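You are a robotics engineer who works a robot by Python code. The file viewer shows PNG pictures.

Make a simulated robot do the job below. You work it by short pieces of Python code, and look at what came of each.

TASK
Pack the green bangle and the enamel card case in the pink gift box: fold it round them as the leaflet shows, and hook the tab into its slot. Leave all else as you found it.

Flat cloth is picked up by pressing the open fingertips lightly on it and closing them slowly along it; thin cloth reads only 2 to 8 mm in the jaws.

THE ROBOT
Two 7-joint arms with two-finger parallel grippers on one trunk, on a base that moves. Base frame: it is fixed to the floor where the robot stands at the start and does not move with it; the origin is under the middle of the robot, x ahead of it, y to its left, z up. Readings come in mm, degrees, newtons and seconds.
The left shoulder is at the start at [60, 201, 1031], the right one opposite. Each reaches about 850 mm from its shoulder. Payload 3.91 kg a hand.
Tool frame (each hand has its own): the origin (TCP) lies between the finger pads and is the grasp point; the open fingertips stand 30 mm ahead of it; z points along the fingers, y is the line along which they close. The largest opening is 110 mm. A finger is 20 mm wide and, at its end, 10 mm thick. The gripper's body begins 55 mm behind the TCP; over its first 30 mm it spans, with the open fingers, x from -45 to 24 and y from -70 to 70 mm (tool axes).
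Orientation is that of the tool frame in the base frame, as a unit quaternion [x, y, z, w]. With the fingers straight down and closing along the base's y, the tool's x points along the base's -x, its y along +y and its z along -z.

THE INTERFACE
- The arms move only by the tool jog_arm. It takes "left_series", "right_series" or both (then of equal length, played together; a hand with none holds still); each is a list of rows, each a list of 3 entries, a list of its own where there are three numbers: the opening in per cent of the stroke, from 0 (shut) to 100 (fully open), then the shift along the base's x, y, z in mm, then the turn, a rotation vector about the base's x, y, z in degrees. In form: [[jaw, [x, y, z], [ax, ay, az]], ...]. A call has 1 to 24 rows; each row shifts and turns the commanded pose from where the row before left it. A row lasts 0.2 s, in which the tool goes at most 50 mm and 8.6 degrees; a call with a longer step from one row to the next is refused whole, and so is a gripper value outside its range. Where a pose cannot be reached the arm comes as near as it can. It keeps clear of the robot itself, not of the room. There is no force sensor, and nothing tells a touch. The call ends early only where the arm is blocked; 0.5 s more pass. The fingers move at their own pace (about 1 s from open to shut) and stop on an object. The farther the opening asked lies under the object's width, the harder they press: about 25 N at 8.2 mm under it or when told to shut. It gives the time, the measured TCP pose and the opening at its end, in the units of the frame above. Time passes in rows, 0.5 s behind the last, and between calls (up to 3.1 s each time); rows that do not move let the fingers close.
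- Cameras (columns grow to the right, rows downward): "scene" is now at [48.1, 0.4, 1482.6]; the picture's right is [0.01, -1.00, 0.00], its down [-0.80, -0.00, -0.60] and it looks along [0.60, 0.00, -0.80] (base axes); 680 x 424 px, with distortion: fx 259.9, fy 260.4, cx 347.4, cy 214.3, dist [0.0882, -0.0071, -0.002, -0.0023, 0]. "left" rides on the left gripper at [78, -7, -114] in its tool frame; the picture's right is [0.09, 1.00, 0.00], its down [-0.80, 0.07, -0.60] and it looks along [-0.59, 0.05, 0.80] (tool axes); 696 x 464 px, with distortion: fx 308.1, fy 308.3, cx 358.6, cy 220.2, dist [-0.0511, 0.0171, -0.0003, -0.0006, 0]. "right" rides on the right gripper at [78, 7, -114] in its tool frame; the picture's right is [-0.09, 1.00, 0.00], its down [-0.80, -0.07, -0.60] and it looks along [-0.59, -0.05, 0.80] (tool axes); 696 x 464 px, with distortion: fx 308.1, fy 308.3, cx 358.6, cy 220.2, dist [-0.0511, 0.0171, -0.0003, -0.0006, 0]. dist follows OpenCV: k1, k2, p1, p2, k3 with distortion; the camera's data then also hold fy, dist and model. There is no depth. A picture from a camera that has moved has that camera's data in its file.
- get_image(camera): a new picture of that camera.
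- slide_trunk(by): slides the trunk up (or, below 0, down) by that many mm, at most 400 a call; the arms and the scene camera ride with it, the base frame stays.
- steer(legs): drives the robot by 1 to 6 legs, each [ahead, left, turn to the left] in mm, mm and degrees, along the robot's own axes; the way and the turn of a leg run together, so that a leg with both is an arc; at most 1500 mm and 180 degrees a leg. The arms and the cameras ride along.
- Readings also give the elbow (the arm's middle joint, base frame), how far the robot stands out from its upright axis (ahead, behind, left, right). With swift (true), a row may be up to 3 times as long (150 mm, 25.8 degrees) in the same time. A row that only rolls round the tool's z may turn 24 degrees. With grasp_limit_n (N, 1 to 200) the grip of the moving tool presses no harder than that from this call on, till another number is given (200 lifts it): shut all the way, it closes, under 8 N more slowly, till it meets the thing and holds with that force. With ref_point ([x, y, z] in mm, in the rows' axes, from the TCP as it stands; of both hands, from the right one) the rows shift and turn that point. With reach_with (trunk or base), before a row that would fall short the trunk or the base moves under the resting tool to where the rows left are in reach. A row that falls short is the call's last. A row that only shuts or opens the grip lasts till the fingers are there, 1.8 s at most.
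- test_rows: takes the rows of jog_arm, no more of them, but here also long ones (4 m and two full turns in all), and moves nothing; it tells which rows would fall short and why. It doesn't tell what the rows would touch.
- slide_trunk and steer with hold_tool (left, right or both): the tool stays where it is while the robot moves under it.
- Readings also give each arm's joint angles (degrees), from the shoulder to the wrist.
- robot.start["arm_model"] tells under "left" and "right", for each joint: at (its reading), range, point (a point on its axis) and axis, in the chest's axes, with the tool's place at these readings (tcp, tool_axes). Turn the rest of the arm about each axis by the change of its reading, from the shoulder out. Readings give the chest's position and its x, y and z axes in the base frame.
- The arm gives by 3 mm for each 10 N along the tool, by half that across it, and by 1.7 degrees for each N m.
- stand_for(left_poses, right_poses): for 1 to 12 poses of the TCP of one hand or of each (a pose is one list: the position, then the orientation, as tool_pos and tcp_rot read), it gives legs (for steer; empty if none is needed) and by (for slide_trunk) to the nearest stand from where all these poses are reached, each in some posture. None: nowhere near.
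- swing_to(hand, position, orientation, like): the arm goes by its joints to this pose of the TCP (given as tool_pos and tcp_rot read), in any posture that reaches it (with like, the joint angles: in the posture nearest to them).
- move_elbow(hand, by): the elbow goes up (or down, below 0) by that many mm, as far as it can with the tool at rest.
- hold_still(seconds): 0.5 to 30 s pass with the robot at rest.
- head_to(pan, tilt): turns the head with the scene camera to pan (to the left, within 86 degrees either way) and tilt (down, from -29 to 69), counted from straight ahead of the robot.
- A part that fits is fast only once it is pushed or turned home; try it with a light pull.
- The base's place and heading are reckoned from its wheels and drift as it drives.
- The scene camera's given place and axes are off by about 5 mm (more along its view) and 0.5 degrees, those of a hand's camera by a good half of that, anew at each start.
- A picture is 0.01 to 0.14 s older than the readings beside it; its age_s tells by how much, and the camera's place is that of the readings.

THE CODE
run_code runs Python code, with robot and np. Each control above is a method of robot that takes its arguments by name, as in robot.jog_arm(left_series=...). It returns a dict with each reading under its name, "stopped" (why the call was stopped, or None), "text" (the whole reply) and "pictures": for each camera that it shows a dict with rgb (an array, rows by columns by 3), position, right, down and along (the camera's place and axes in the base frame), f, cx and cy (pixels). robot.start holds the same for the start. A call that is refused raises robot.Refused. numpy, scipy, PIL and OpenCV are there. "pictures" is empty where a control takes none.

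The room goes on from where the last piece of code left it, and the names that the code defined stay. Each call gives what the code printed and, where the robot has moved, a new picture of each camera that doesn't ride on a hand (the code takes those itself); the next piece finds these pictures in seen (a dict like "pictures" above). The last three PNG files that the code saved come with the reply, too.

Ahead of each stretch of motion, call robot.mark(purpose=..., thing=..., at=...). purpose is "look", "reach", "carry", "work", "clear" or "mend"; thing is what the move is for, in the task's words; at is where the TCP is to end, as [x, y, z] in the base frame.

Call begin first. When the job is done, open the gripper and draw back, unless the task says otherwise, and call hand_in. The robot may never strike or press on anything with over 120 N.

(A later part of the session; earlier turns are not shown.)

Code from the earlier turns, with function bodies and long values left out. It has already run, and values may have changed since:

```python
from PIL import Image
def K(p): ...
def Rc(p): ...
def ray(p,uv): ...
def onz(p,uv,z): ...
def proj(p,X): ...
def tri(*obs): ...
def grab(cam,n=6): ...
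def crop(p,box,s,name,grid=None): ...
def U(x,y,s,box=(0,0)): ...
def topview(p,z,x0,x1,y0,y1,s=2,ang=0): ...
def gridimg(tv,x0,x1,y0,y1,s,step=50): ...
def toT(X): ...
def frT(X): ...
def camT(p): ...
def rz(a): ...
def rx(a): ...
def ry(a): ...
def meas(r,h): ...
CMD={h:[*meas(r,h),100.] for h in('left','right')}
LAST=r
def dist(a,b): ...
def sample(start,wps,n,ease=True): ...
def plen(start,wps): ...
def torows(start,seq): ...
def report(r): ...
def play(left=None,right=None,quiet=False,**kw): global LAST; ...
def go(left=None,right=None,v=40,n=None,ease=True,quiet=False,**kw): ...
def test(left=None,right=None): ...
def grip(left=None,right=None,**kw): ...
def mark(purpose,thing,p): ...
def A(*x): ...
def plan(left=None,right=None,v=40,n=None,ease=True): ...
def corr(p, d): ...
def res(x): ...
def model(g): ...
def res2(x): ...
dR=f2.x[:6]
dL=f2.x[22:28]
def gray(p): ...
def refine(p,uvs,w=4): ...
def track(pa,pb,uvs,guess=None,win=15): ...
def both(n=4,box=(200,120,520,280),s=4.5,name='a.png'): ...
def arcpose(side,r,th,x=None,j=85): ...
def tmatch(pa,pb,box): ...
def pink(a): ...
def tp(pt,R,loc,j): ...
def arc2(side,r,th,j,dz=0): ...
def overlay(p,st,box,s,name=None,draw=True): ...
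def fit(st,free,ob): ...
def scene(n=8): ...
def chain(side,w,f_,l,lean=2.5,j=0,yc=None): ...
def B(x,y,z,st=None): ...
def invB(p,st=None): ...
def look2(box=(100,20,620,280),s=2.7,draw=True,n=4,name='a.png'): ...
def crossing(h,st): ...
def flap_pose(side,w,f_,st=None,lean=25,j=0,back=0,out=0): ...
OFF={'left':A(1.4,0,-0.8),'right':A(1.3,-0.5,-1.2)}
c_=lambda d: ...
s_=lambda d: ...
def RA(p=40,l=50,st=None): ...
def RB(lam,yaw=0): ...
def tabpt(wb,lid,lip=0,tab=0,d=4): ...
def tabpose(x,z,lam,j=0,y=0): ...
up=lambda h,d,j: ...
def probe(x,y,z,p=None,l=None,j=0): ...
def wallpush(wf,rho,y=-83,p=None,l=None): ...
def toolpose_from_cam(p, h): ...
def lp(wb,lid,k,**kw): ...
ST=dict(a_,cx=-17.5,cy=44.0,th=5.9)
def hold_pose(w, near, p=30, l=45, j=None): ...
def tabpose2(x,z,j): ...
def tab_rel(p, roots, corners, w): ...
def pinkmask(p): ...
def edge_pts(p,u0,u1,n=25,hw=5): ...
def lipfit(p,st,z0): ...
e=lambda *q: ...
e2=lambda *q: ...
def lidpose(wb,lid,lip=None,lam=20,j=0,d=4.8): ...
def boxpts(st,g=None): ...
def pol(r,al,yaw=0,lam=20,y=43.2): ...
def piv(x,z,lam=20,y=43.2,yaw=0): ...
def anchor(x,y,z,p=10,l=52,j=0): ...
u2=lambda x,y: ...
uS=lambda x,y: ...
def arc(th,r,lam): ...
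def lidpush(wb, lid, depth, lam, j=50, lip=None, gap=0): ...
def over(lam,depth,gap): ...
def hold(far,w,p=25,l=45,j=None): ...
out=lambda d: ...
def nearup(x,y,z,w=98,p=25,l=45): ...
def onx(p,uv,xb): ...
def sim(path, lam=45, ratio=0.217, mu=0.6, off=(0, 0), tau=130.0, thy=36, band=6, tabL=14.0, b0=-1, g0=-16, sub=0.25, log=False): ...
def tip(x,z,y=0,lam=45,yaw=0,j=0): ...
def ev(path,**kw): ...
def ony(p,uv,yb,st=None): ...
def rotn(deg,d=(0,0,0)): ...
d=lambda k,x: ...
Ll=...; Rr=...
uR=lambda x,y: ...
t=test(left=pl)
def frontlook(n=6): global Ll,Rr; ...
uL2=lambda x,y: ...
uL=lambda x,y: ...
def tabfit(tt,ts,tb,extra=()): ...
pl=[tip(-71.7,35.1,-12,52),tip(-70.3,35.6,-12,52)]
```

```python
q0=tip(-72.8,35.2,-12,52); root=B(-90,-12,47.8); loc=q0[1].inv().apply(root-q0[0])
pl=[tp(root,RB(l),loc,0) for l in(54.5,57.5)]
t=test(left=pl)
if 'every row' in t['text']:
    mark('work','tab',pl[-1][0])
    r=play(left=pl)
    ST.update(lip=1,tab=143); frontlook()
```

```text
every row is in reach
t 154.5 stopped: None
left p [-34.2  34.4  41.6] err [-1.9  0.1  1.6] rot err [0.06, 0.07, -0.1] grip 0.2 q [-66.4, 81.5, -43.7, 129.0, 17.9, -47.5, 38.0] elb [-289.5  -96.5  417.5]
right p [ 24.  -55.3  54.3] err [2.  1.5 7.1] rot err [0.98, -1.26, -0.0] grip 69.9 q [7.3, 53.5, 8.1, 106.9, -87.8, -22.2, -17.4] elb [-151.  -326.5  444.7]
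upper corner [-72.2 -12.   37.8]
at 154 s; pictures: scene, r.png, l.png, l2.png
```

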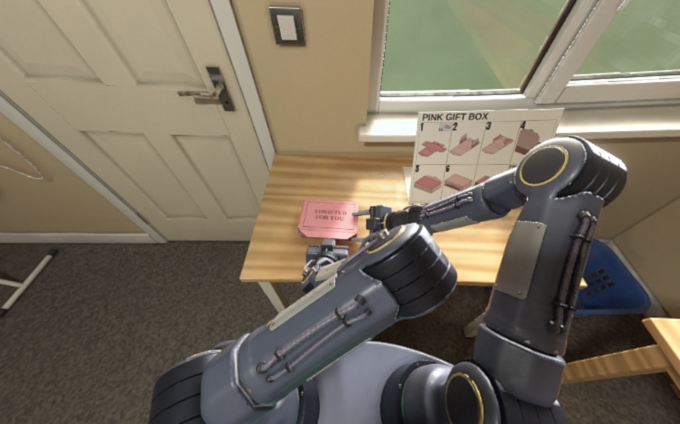

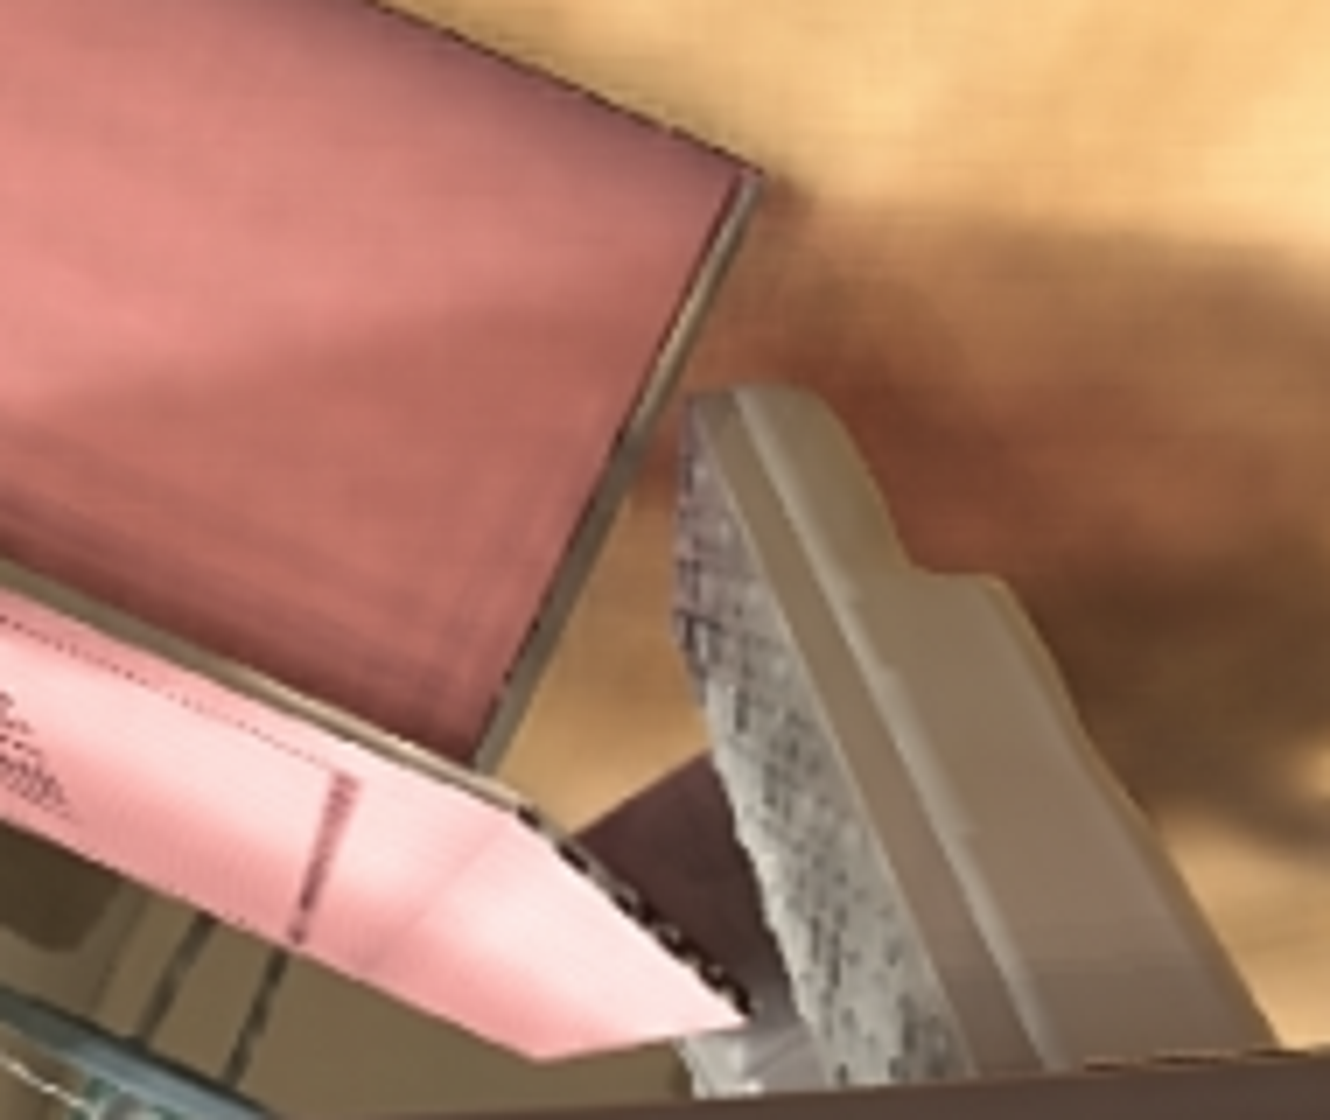

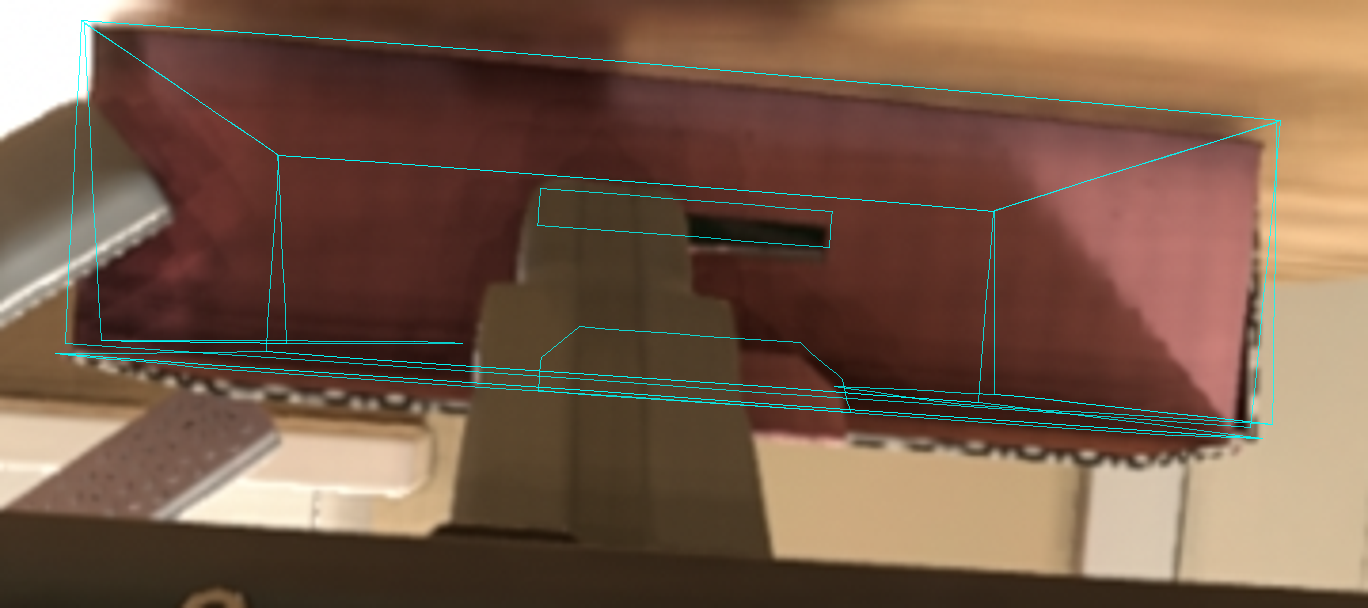

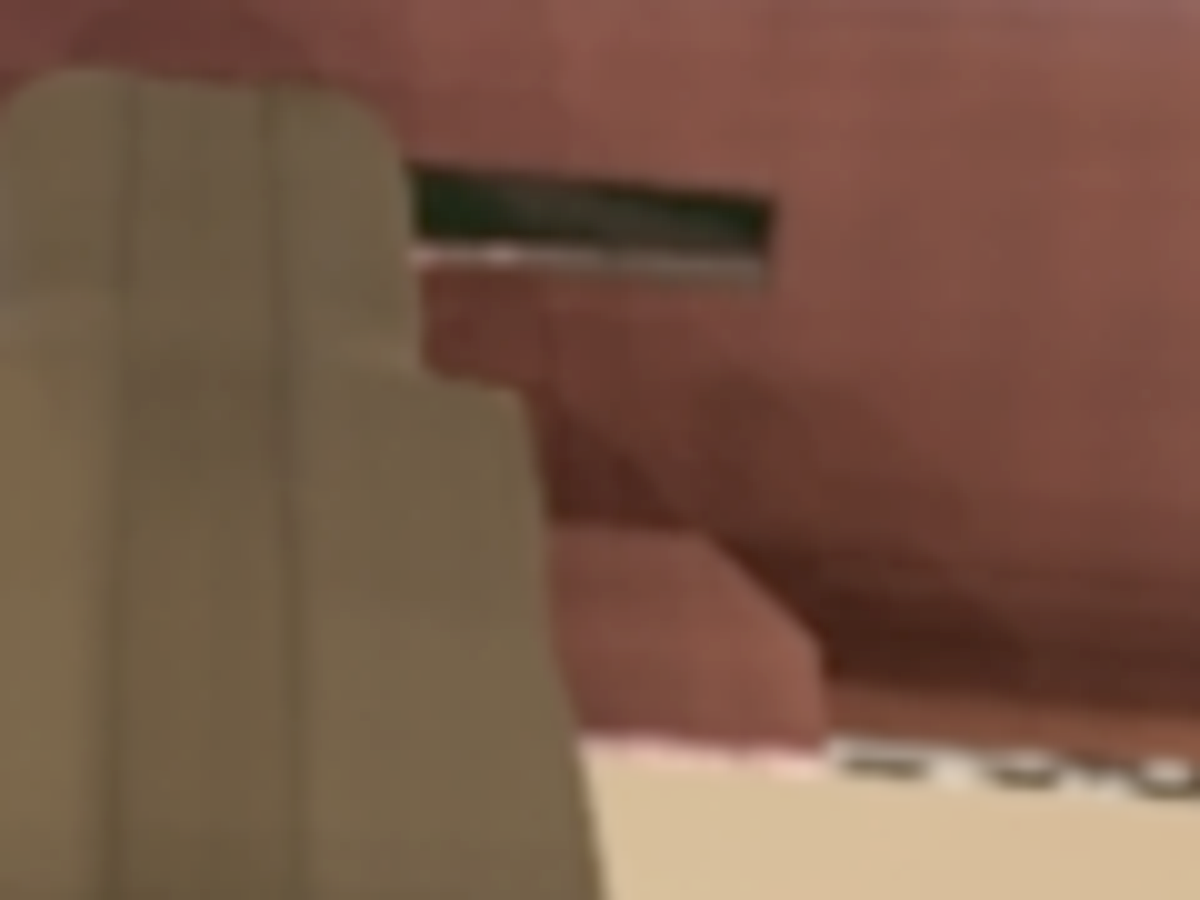

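```python
ob=[(Ll,'ttL',uL2(707,535)),(Ll,'tsL',uL2(820,645)),(Ll,'tbL',uL2(828,755)),(Ll,'s1L',uL2(775,197)),(Ll,'s2L',uL2(766,286)),
(Ll,'bNR',uL(93,27)),(Ll,'bNL',uL(1262,141)),(Ll,'lipL',uL(1165,462)),(Ll,'lipR',uL(205,391)),(Ll,'lidL',uL(1250,448)),(Ll,'lidR',uL(68,353)),
(Rr,'lipL',uR(541,1059)),(Rr,'lidR',uR(519,810)),(Rr,'lipR',uR(750,1020)),(Rr,'fwR',uR(486,770)),(Rr,'bNR',uR(757,176))]
H13=fit(dict(ST,rol=0.5),['cx','cy','th','z','rol','wb','lid','lip','tab','wf'],ob)
```

```text
{'cx': 71.9, 'cy': 42.0, 'th': -3.1, 'z': -2.4, 'rol': 0.4, 'wb': 91.9, 'lid': 88.4, 'lip': -4.8, 'tab': 137.7, 'wf': 89.7} res [0.6, -0.1, -0.2, 0.5, 0.6, 0.4, 1.1, -0.4, 1.2, 0.1, -0.8, 0.8, 1.1, -0.1, -1.3, 0.3, 0.5, 0.2, -0.6, -0.3, -1.6, 0.9, -0.5, -0.9, 0.2, -0.6, 1.2, -0.8, -0.5, 0.5, -0.5, -1.1]
at 154 s; pictures: none, as the robot has not moved
```

```python
ST.update(cx=71,cy=42,th=-2.8,z=-3.4,wf=90,lip=-1,tab=97)
print(invB(CMD['left'][0]+CMD['left'][1].apply([-10,0,30])-OFF['left']))
pl=[tip(x,z,y,l) for x,z,y,l in((-78,35,-12,56),(-85,32.5,-12,54.5),(-92,31.5,-13,53),(-98,34,-17,52),(-100,44,-24,52),(-97,54,-30,52),(-90,58.5,-32,52))]
t=test(left=pl)
if 'every row' in t['text']:
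    mark('reach','lip of the pink gift box',pl[-1][0])
    r=play(left=pl)
    Rr=corr(camT(grab('right',8)),dR); Ll=corr(camT(grab('left',8)),dL)
    overlay(Rr,ST,(330,100,520,260),7,'r.png',draw=False)
    overlay(Ll,ST,(240,80,600,240),3.8,'l.png',draw=True)
    im=overlay(Rr,ST,(405,210,455,260),20,'r2.png',draw=False)
```

```text
[-73.5 -12.4  36.5]
every row is in reach
t 156.2 stopped: None
left p [-48.5  17.1  66.3] err [0.3 1.2 1.4] rot err [-0.19, 0.15, 0.06] grip 0.2 q [-70.5, 72.2, -44.4, 130.7, 14.6, -36.8, 35.3] elb [-317.3  -73.9  468.8]
right p [ 23.7 -54.9  54.2] err [1.7 2.  7. ] rot err [0.84, -1.28, 0.42] grip 69.9 q [7.2, 53.5, 8.0, 106.9, -88.3, -22.3, -17.1] elb [-151.  -326.5  444.7]
at 156 s; pictures: scene, r.png, l.png, r2.png
```

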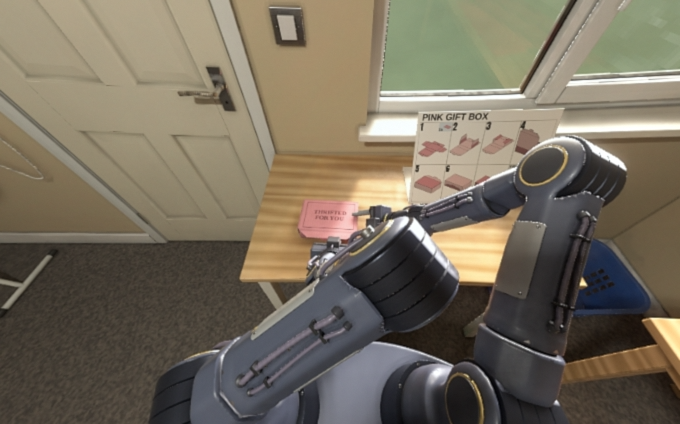

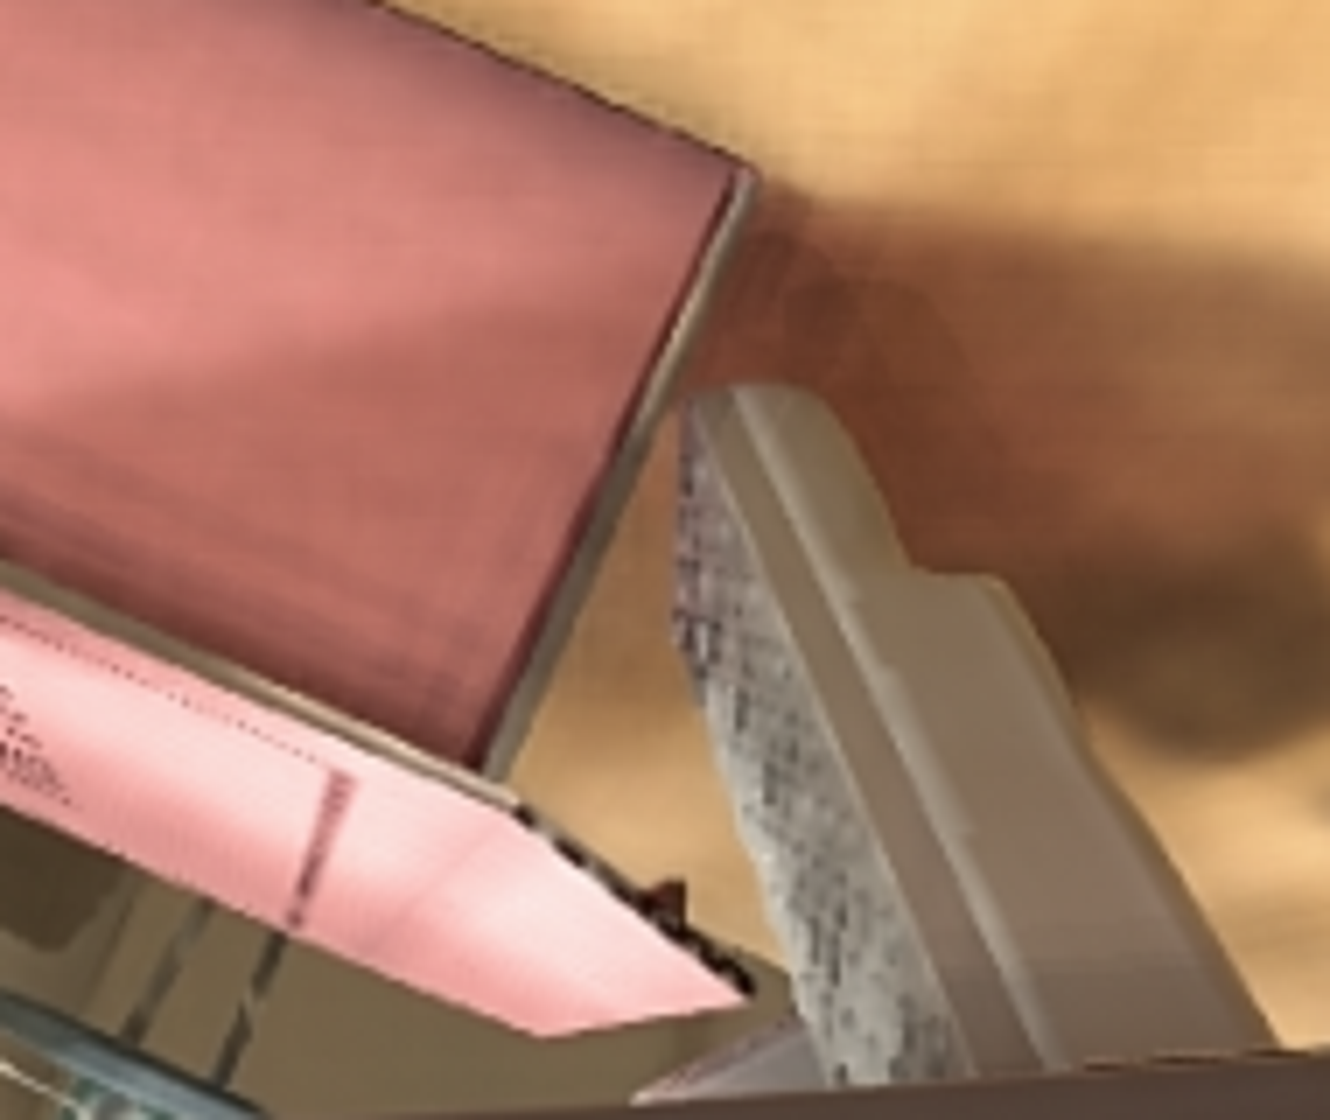

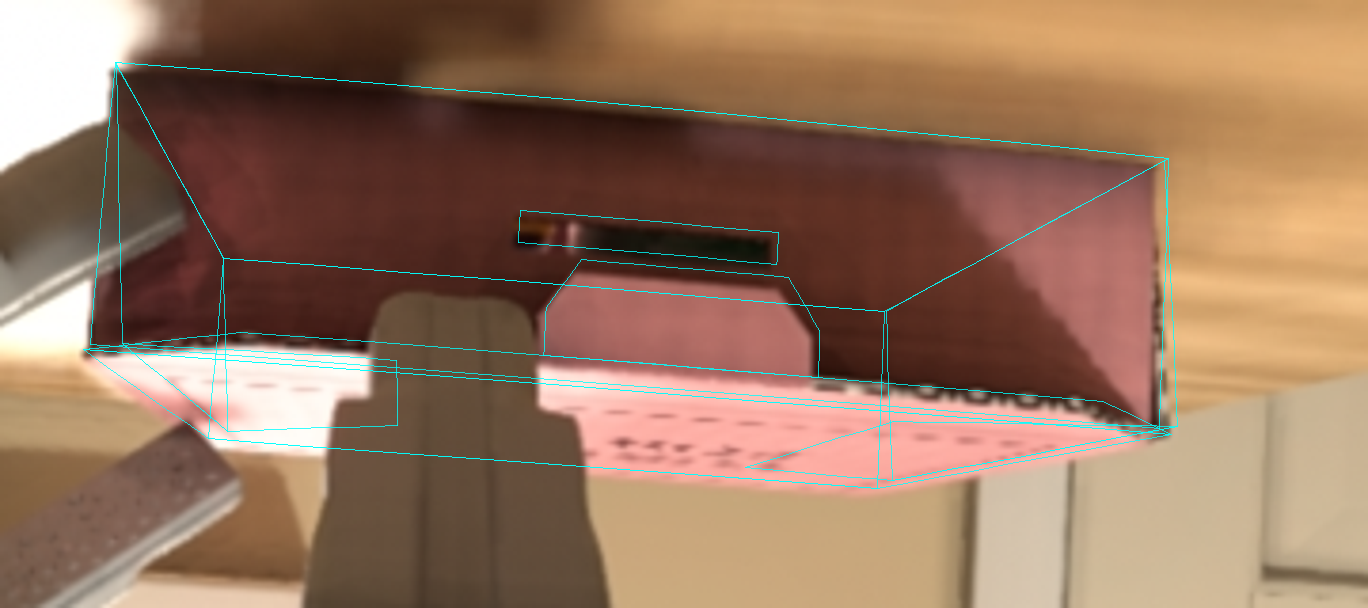

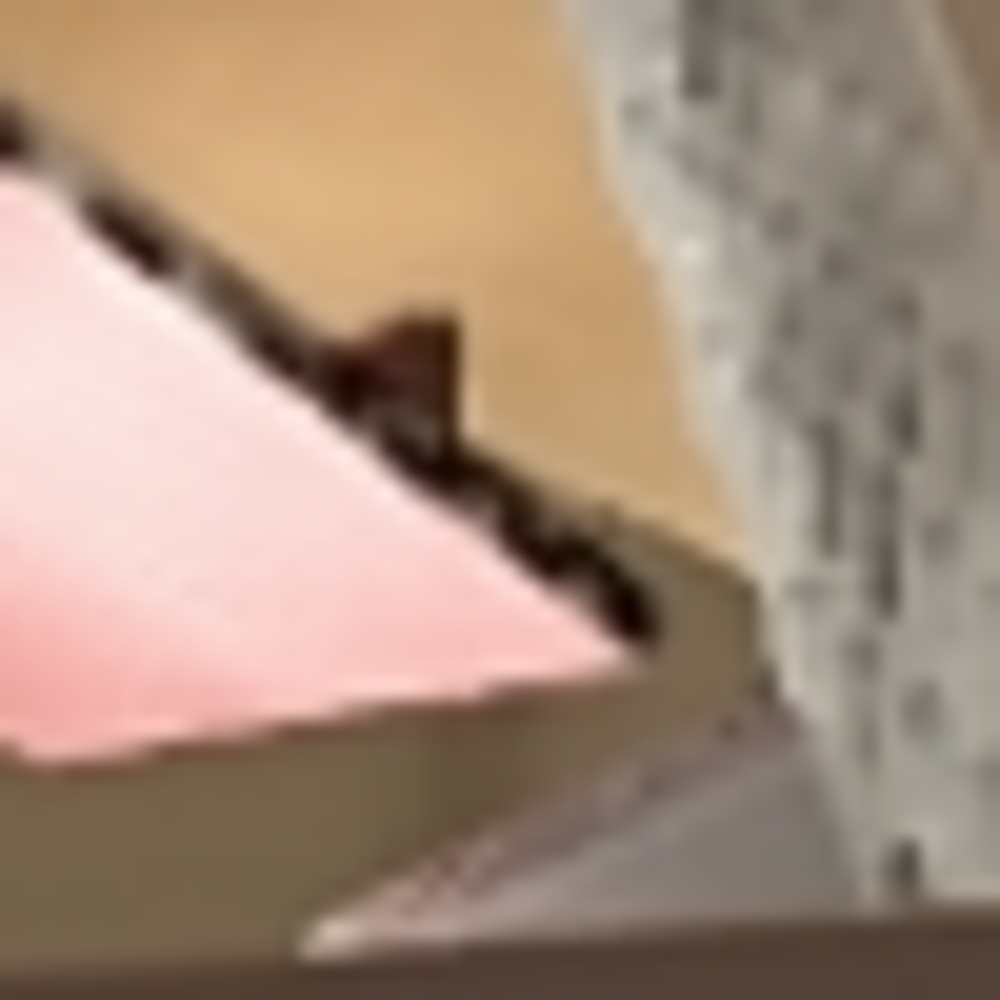

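```python
uL=lambda x,y:U(x,y,3.8,(240,80))
ob=[(Ll,k,uL(*v)) for k,v in dict(ttL=(780,289),ttR=(578,271),tsL=(814,339),tbL=(813,383),s1L=(772,238),s2L=(771,268),s1R=(517,218),s2R=(515,246),bNR=(115,69),bNL=(1155,164),lidR=(86,353),lidL=(1160,438),lipL=(1094,408),lipR=(238,344)).items()]
ob+=[(Rr,k,uR(*v)) for k,v in dict(lipL=(543,1038),lidR=(513,808),lipR=(752,997),fwR=(493,772),ttR=(682,879),bNR=(753,172)).items()]
H14=fit(ST,['cx','cy','th','z','wb','lid','lip','tab','wf'],ob); ST.update(H14)
P=boxpts(H14); print({k:np.round(invB(P[k],H14),1).tolist() for k in('lidL','tbL','tsL','ttL','fwR')})
p,Rm=meas(LAST,'left'); print('upper corner',invB(p+Rm.apply([-10,0,30])),'cmd',invB(CMD['left'][0]+CMD['left'][1].apply([-10,0,30])-OFF['left']))
p,Rm=meas(LAST,'right'); w=LAST['right_grip_width']/2; print(invB(p+Rm.apply([10,-w,30])),invB(p+Rm.apply([10,w,30])),invB(p+Rm.apply([-10,w,30])))
for s in(0,10,20,30): print(invB(p+Rm.apply([-10,w,30-s])))
```

```text
{'cx': 72.2, 'cy': 40.7, 'th': -3.4, 'z': -3.2, 'wb': 92.1, 'lid': 88.2, 'lip': -2.8, 'tab': 101.8, 'wf': 88.5} res [0.4, -0.9, -0.1, -0.9, -0.2, -0.6, 0.1, 0.0, 0.3, -0.7, 0.2, -0.4, -0.2, -1.5, -0.2, -0.6, -0.9, -1.3, 0.5, -0.1, -1.4, -1.1, 0.1, -0.8, -0.3, -0.3, 0.1, -1.8, -2.5, 0.8, -0.7, 1.2, -0.5, 1.9, -1.3, 2.1, -1.7, 1.7, -1.6, 0.3]
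{'lidL': [-64.2, 90.6, 48.5], 'tbL': [-90.1, 19.7, 49.6], 'tsL': [-89.0, 19.7, 42.7], 'ttL': [-87.8, 15.0, 35.3], 'fwR': [-61.8, -90.6, 47.3]}
upper corner [-89.3 -30.5  58.8] cmd [-90.9 -31.7  58.3]
[  0.5 -81.2  49.6] [-60.7 -84.8  16. ] [-68.4 -71.3  28.5]
[-68.4 -71.3  28.5]
[-71.3 -78.7  34.6]
[-74.2 -86.   40.7]
[-77.2 -93.4  46.8]
at 156 s; pictures: none, as the robot has not moved
```

```python
C0=A(-64.2,48.3); LAM=52
def lipU(b,F0=14,drag=3):
    t=A(-c_(b),-s_(b)); n=A(-s_(b),c_(b)); zt=A(s_(LAM),-c_(LAM))
    u=C0+26*t+0.7*n+4.5*A(c_(LAM),s_(LAM)) if b<=LAM else C0+21.5*t+0.5*n
    F=(-n*F0+t*drag)*np.clip((b+6)/36,0,1)
    return u+0.15*F+0.15*(F@zt)*zt-A(1.3,0.5)
bs=(-6,4,14,24,33,41,47,51)
print([np.round(lipU(b),1).tolist() for b in bs])
pl=[tip(*lipU(b),-32,LAM) for b in bs]
pR,RR_,jR=CMD['right']
pr=[[pR+A(.6,.6,-2.4)*min(1,(i+1)/2),RR_,jR] for i in range(len(pl))]
t=test(left=pl,right=pr)
def frontlook(n=6):
    global Rr,Ll
    Rr=corr(camT(grab('right',n)),dR); Ll=corr(camT(grab('left',n)),dL)
    overlay(Rr,ST,(330,100,520,260),7,'r.png',draw=False)
    overlay(Ll,ST,(230,120,610,280),3.6,'l.png',draw=True)
    im=overlay(Ll,ST,(360,160,480,240),11,draw=False); a=np.array(im).astype(float); Image.fromarray(np.uint8(np.clip(255*(a/255)**0.7,0,255))).save('l2.png')
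    p,Rm=meas(LAST,'left'); print('upper corner',invB(p+Rm.apply([-10,0,30])))
uL2=lambda x,y:U(x,y,11,(360,160)); uL=lambda x,y:U(x,y,3.6,(230,120))
if 'every row' in t['text']:
    mark('work','lip of the pink gift box',pl[-1][0])
    r=play(left=pl,right=pr)
    ST.update(lip=51); frontlook()
```

```text
[[-88.5, 54.8], [-88.6, 49.5], [-87.5, 44.1], [-85.3, 38.8], [-82.7, 34.6], [-80.2, 31.7], [-78.1, 29.8], [-76.6, 28.6]]
every row is in reach
t 158.1 stopped: None
left p [-36.5  14.1  38.1] err [-1.9 -1.   2.9] rot err [-0.06, -0.03, 0.21] grip 0.2 q [-66.5, 77.3, -42.3, 127.0, 15.0, -39.7, 35.8] elb [-292.9  -86.5  438.1]
right p [ 23.9 -54.9  53.9] err [1.3 1.3 9.1] rot err [0.82, -1.53, 0.12] grip 70.0 q [7.3, 53.7, 8.1, 106.8, -88.0, -22.4, -17.5] elb [-153.8 -331.6  442. ]
upper corner [-77.1 -32.9  30.7]
at 158 s; pictures: scene, r.png, l.png, l2.png
```

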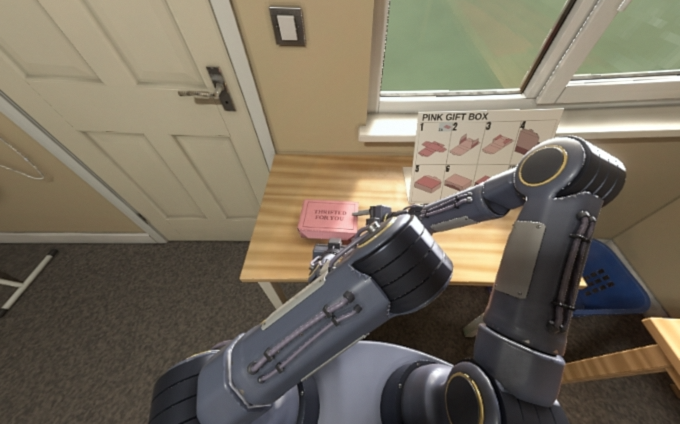

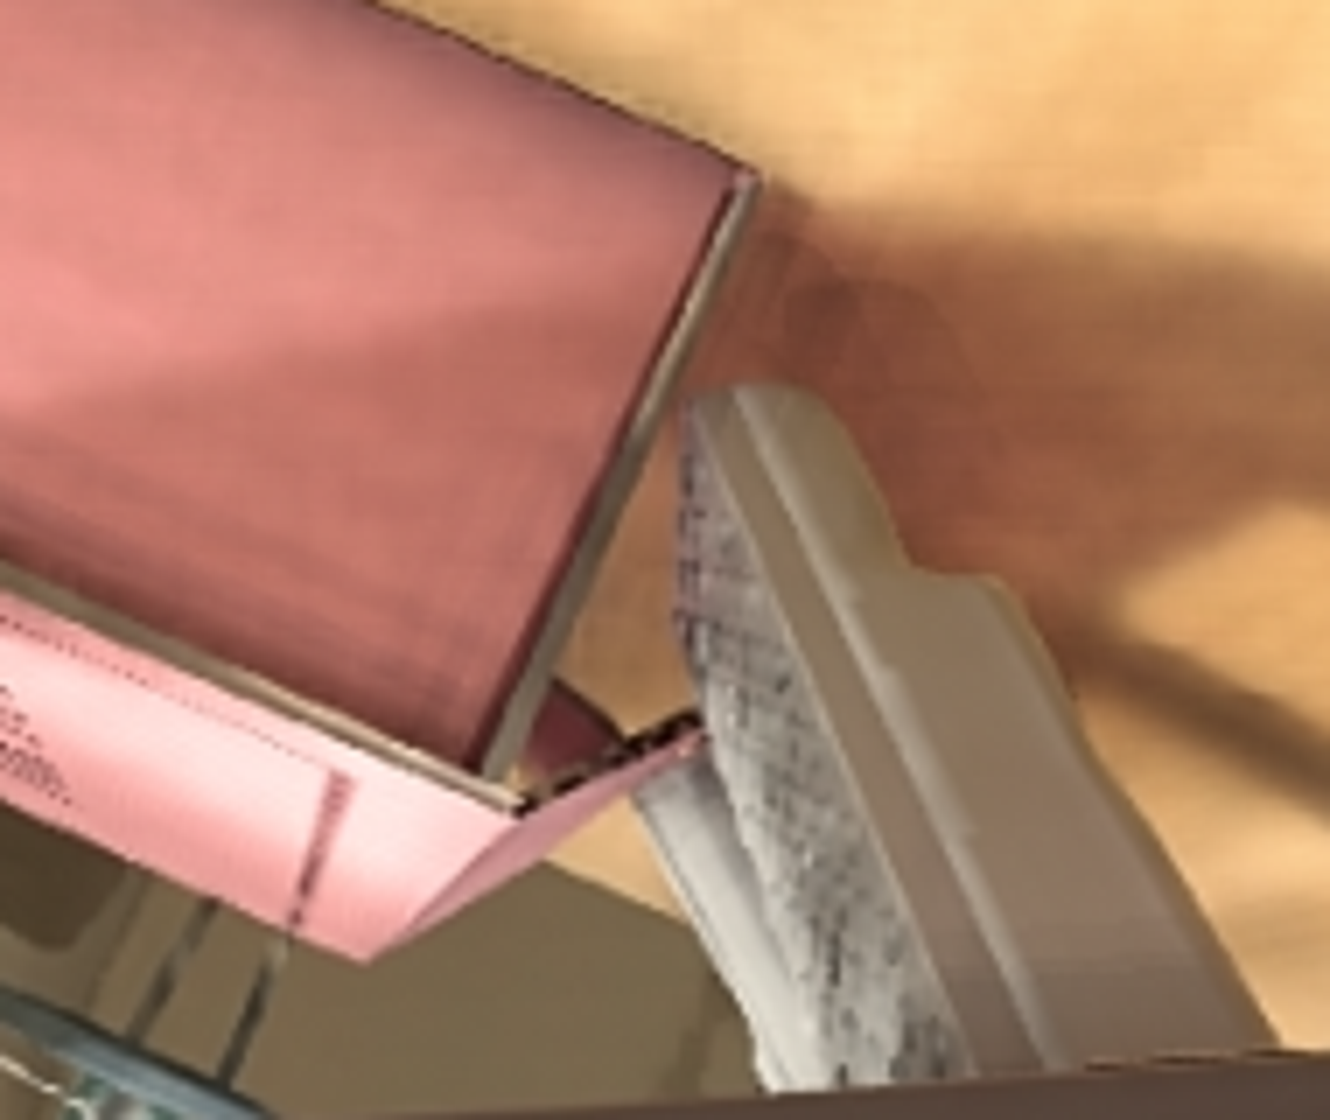

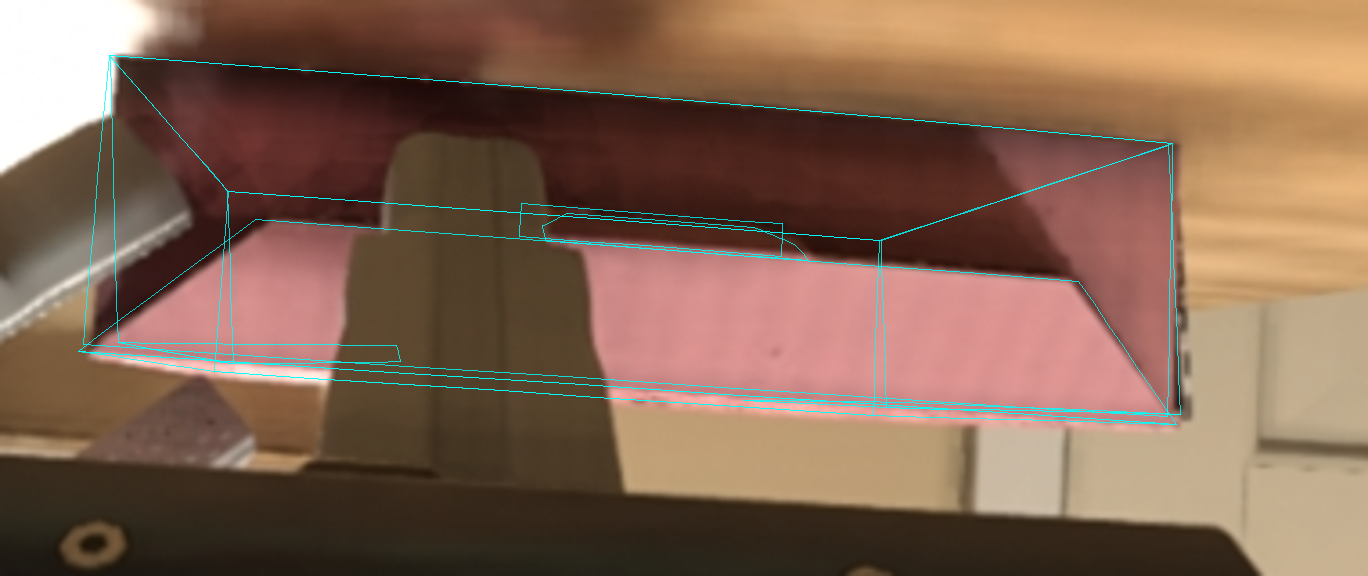

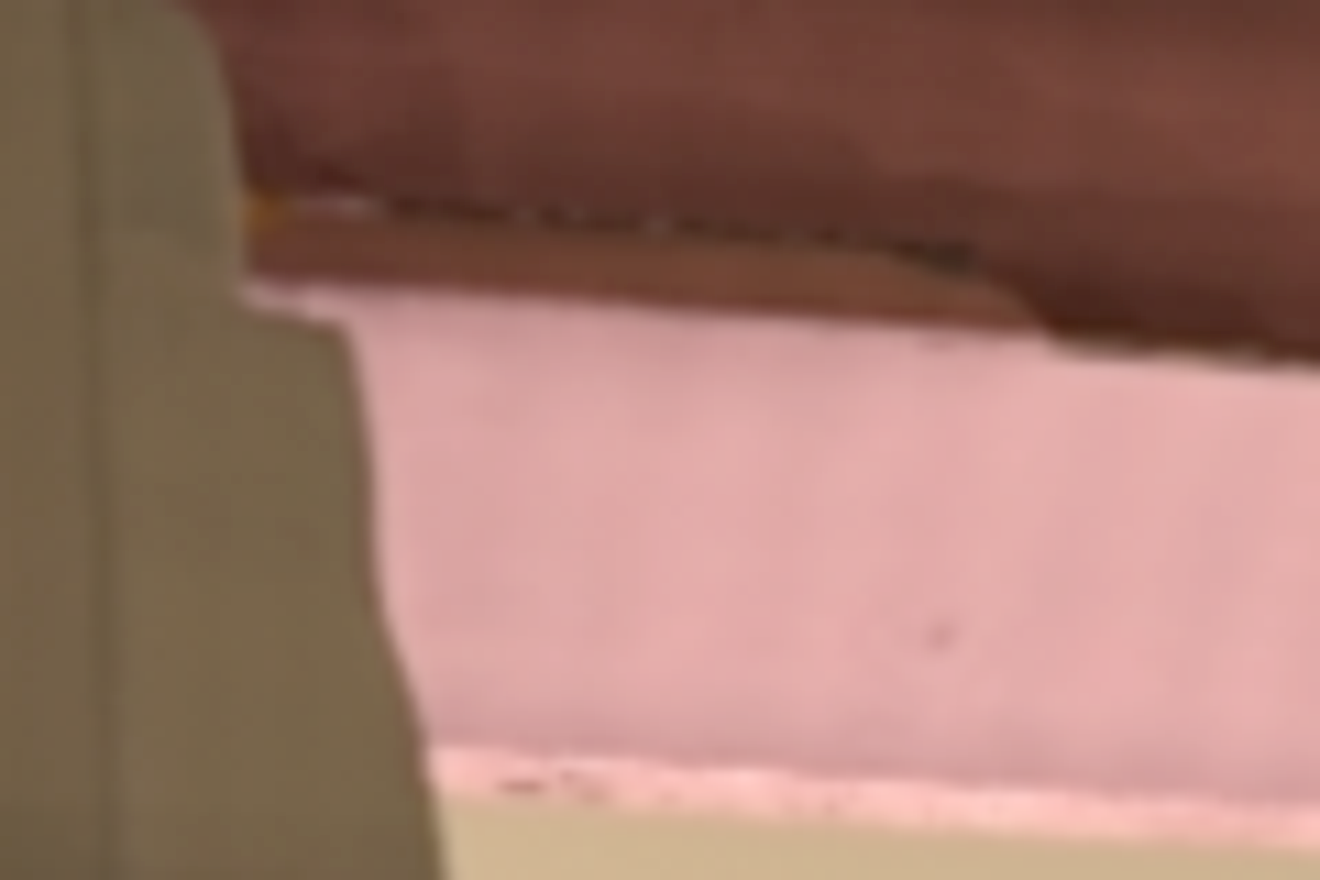

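```python
bs=(57,63,69,73)
pl=[tip(*lipU(b,drag=2),-32,LAM) for b in bs]; print([np.round(lipU(b,drag=2),1).tolist() for b in bs])
mark('work','tab',pl[-1][0])
r=play(left=pl)
ST.update(lip=72); frontlook()
```

```text
[[-74.4, 27.3], [-72.3, 26.3], [-70.2, 25.6], [-68.7, 25.2]]
t 159.2 stopped: None
left p [-28.   13.7  33.7] err [-1.4 -1.   1.9] rot err [-0.22, -0.01, 0.28] grip 0.2 q [-65.8, 78.8, -42.9, 125.4, 14.1, -39.4, 37.1] elb [-292.1  -88.1  433.8]
right p [ 24.3 -55.   53.9] err [1.7 1.3 9.1] rot err [0.93, -1.63, 0.19] grip 70.0 q [7.4, 54.0, 8.1, 106.7, -87.6, -22.4, -18.0] elb [-153.2 -327.   442.9]
upper corner [-68.6 -32.9  26.3]
at 159 s; pictures: scene, r.png, l.png, l2.png
```

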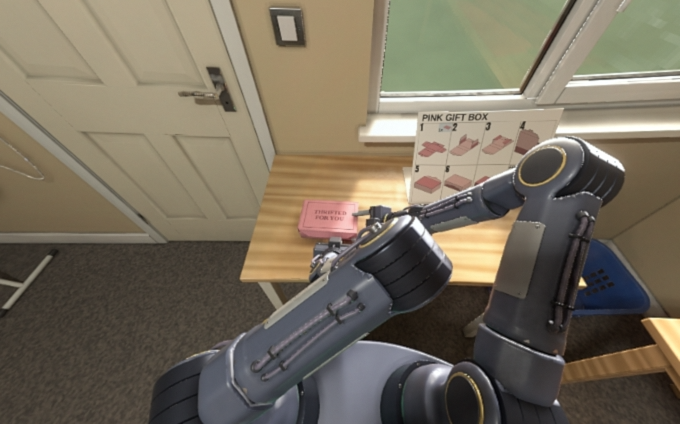

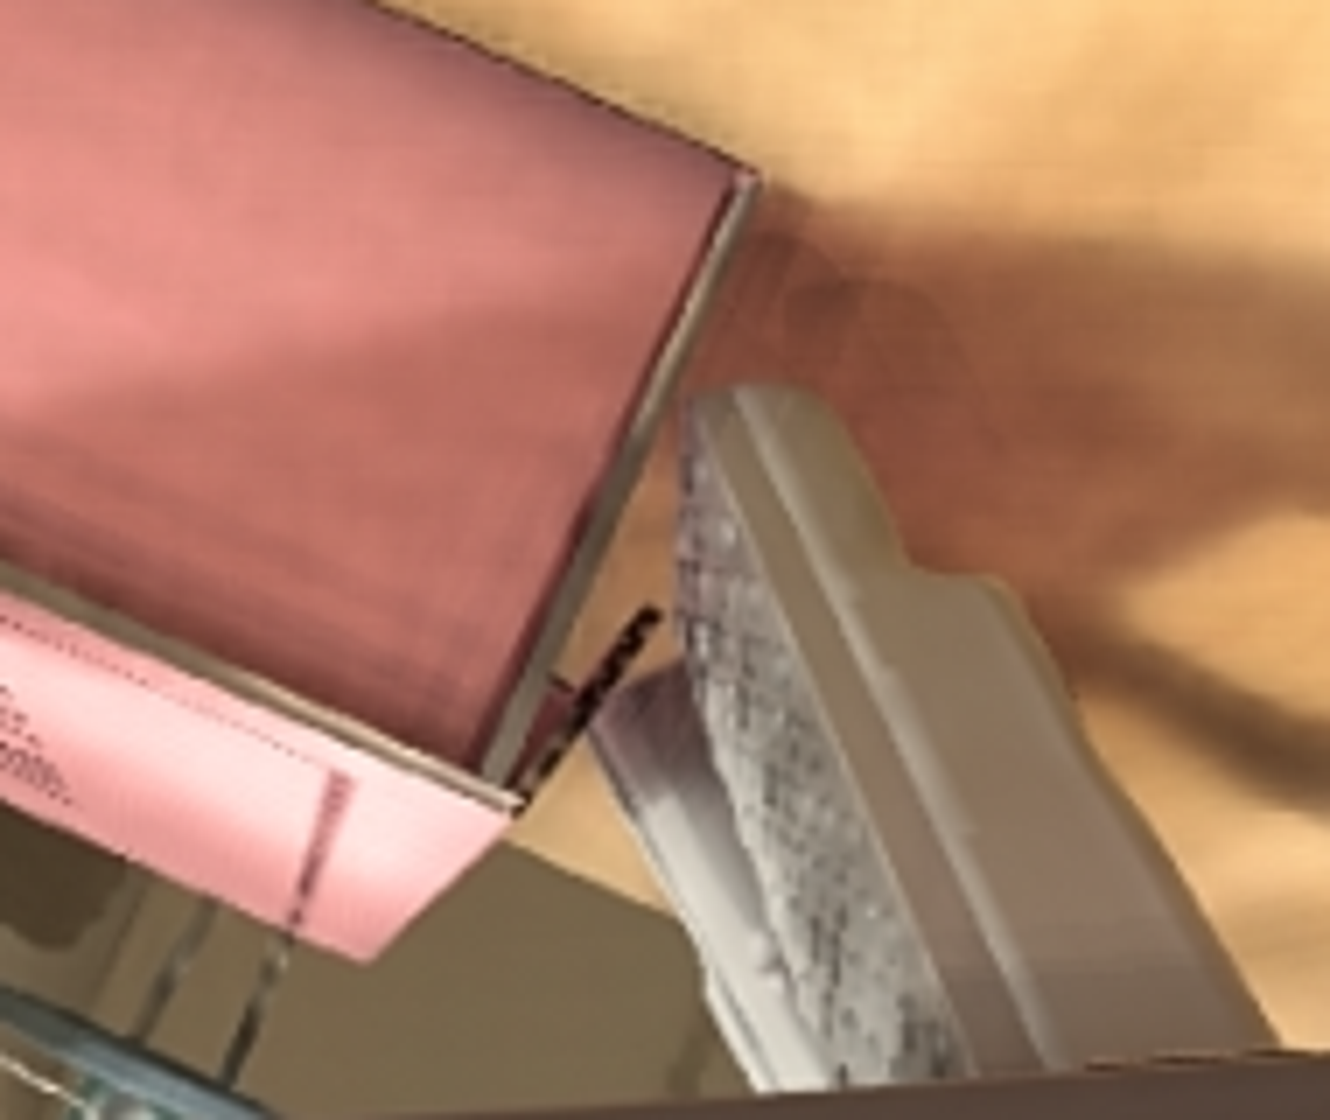

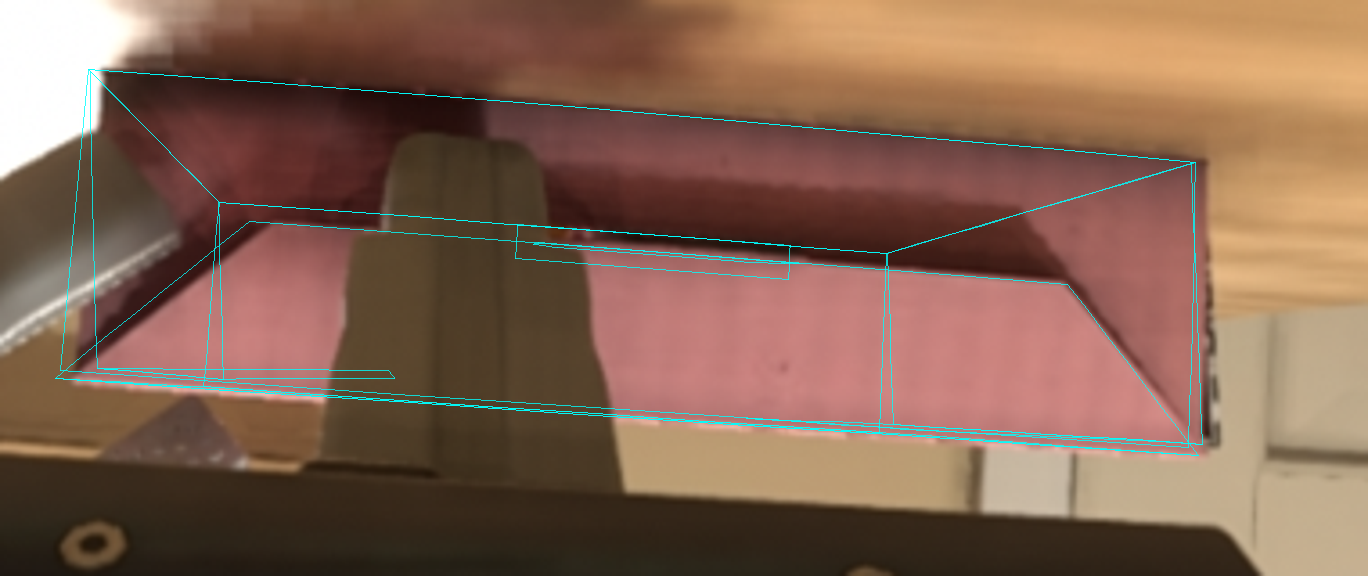

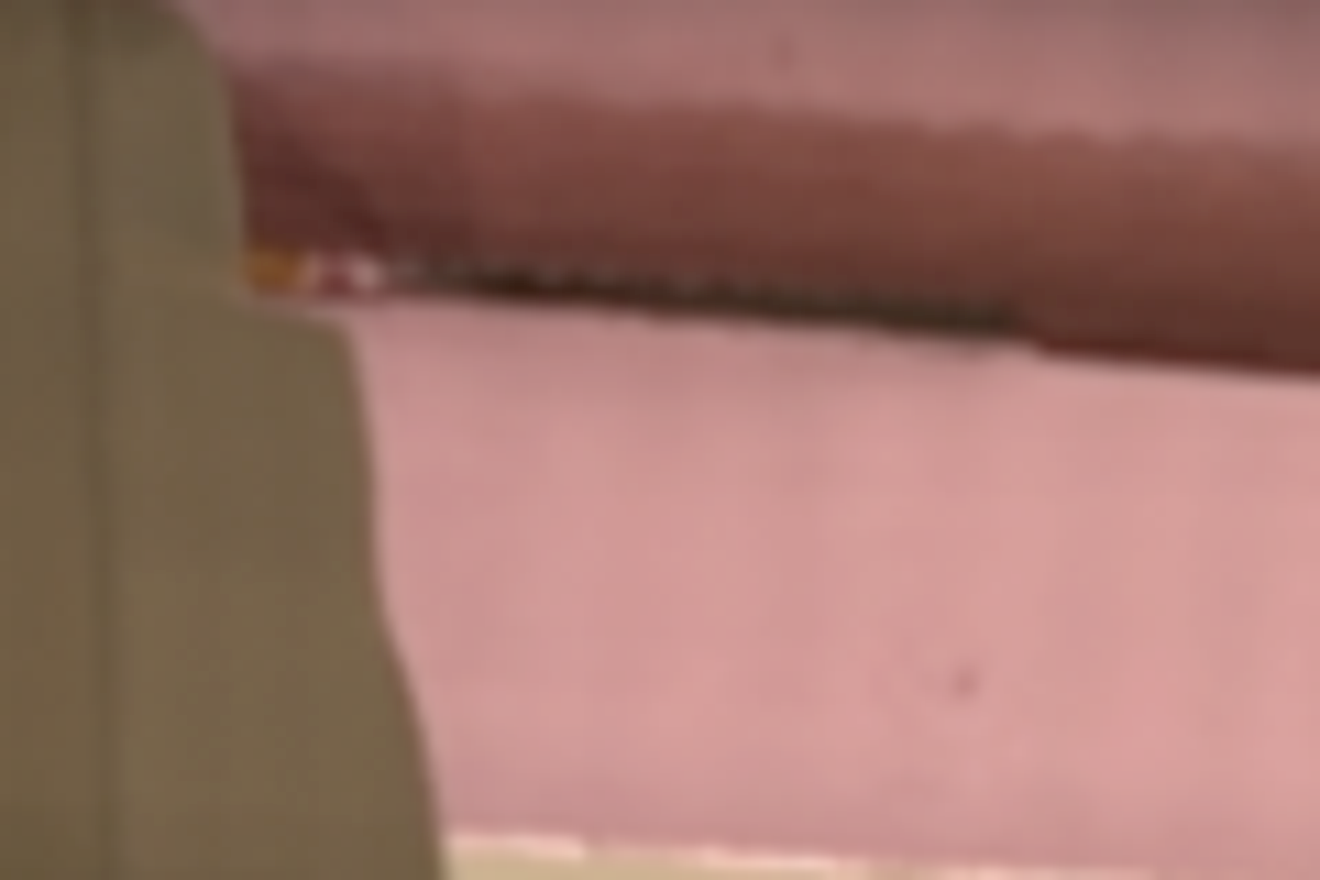

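```python
pl=[tip(x,z,-32,LAM) for x,z in((-66.3,24.9),(-64,24.8),(-62.2,24.9),(-61,25))]
mark('work','tab',pl[-1][0])
r=play(left=pl)
ST.update(lip=93); frontlook()
```

```text
t 160.3 stopped: None
left p [-22.3  13.9  32.7] err [-3.4 -0.3  1.1] rot err [0.04, 0.3, 0.43] grip 0.2 q [-64.9, 78.6, -43.1, 124.2, 13.3, -38.5, 36.8] elb [-285.8  -86.1  435.6]
right p [ 24.3 -55.5  53.3] err [1.7 0.7 8.5] rot err [0.82, -1.53, 0.12] grip 70.0 q [7.4, 54.0, 8.2, 106.6, -87.3, -22.3, -18.2] elb [-153.2 -327.   442.9]
upper corner [-63.  -32.2  25.1]
at 160 s; pictures: scene, r.png, l.png, l2.png
```

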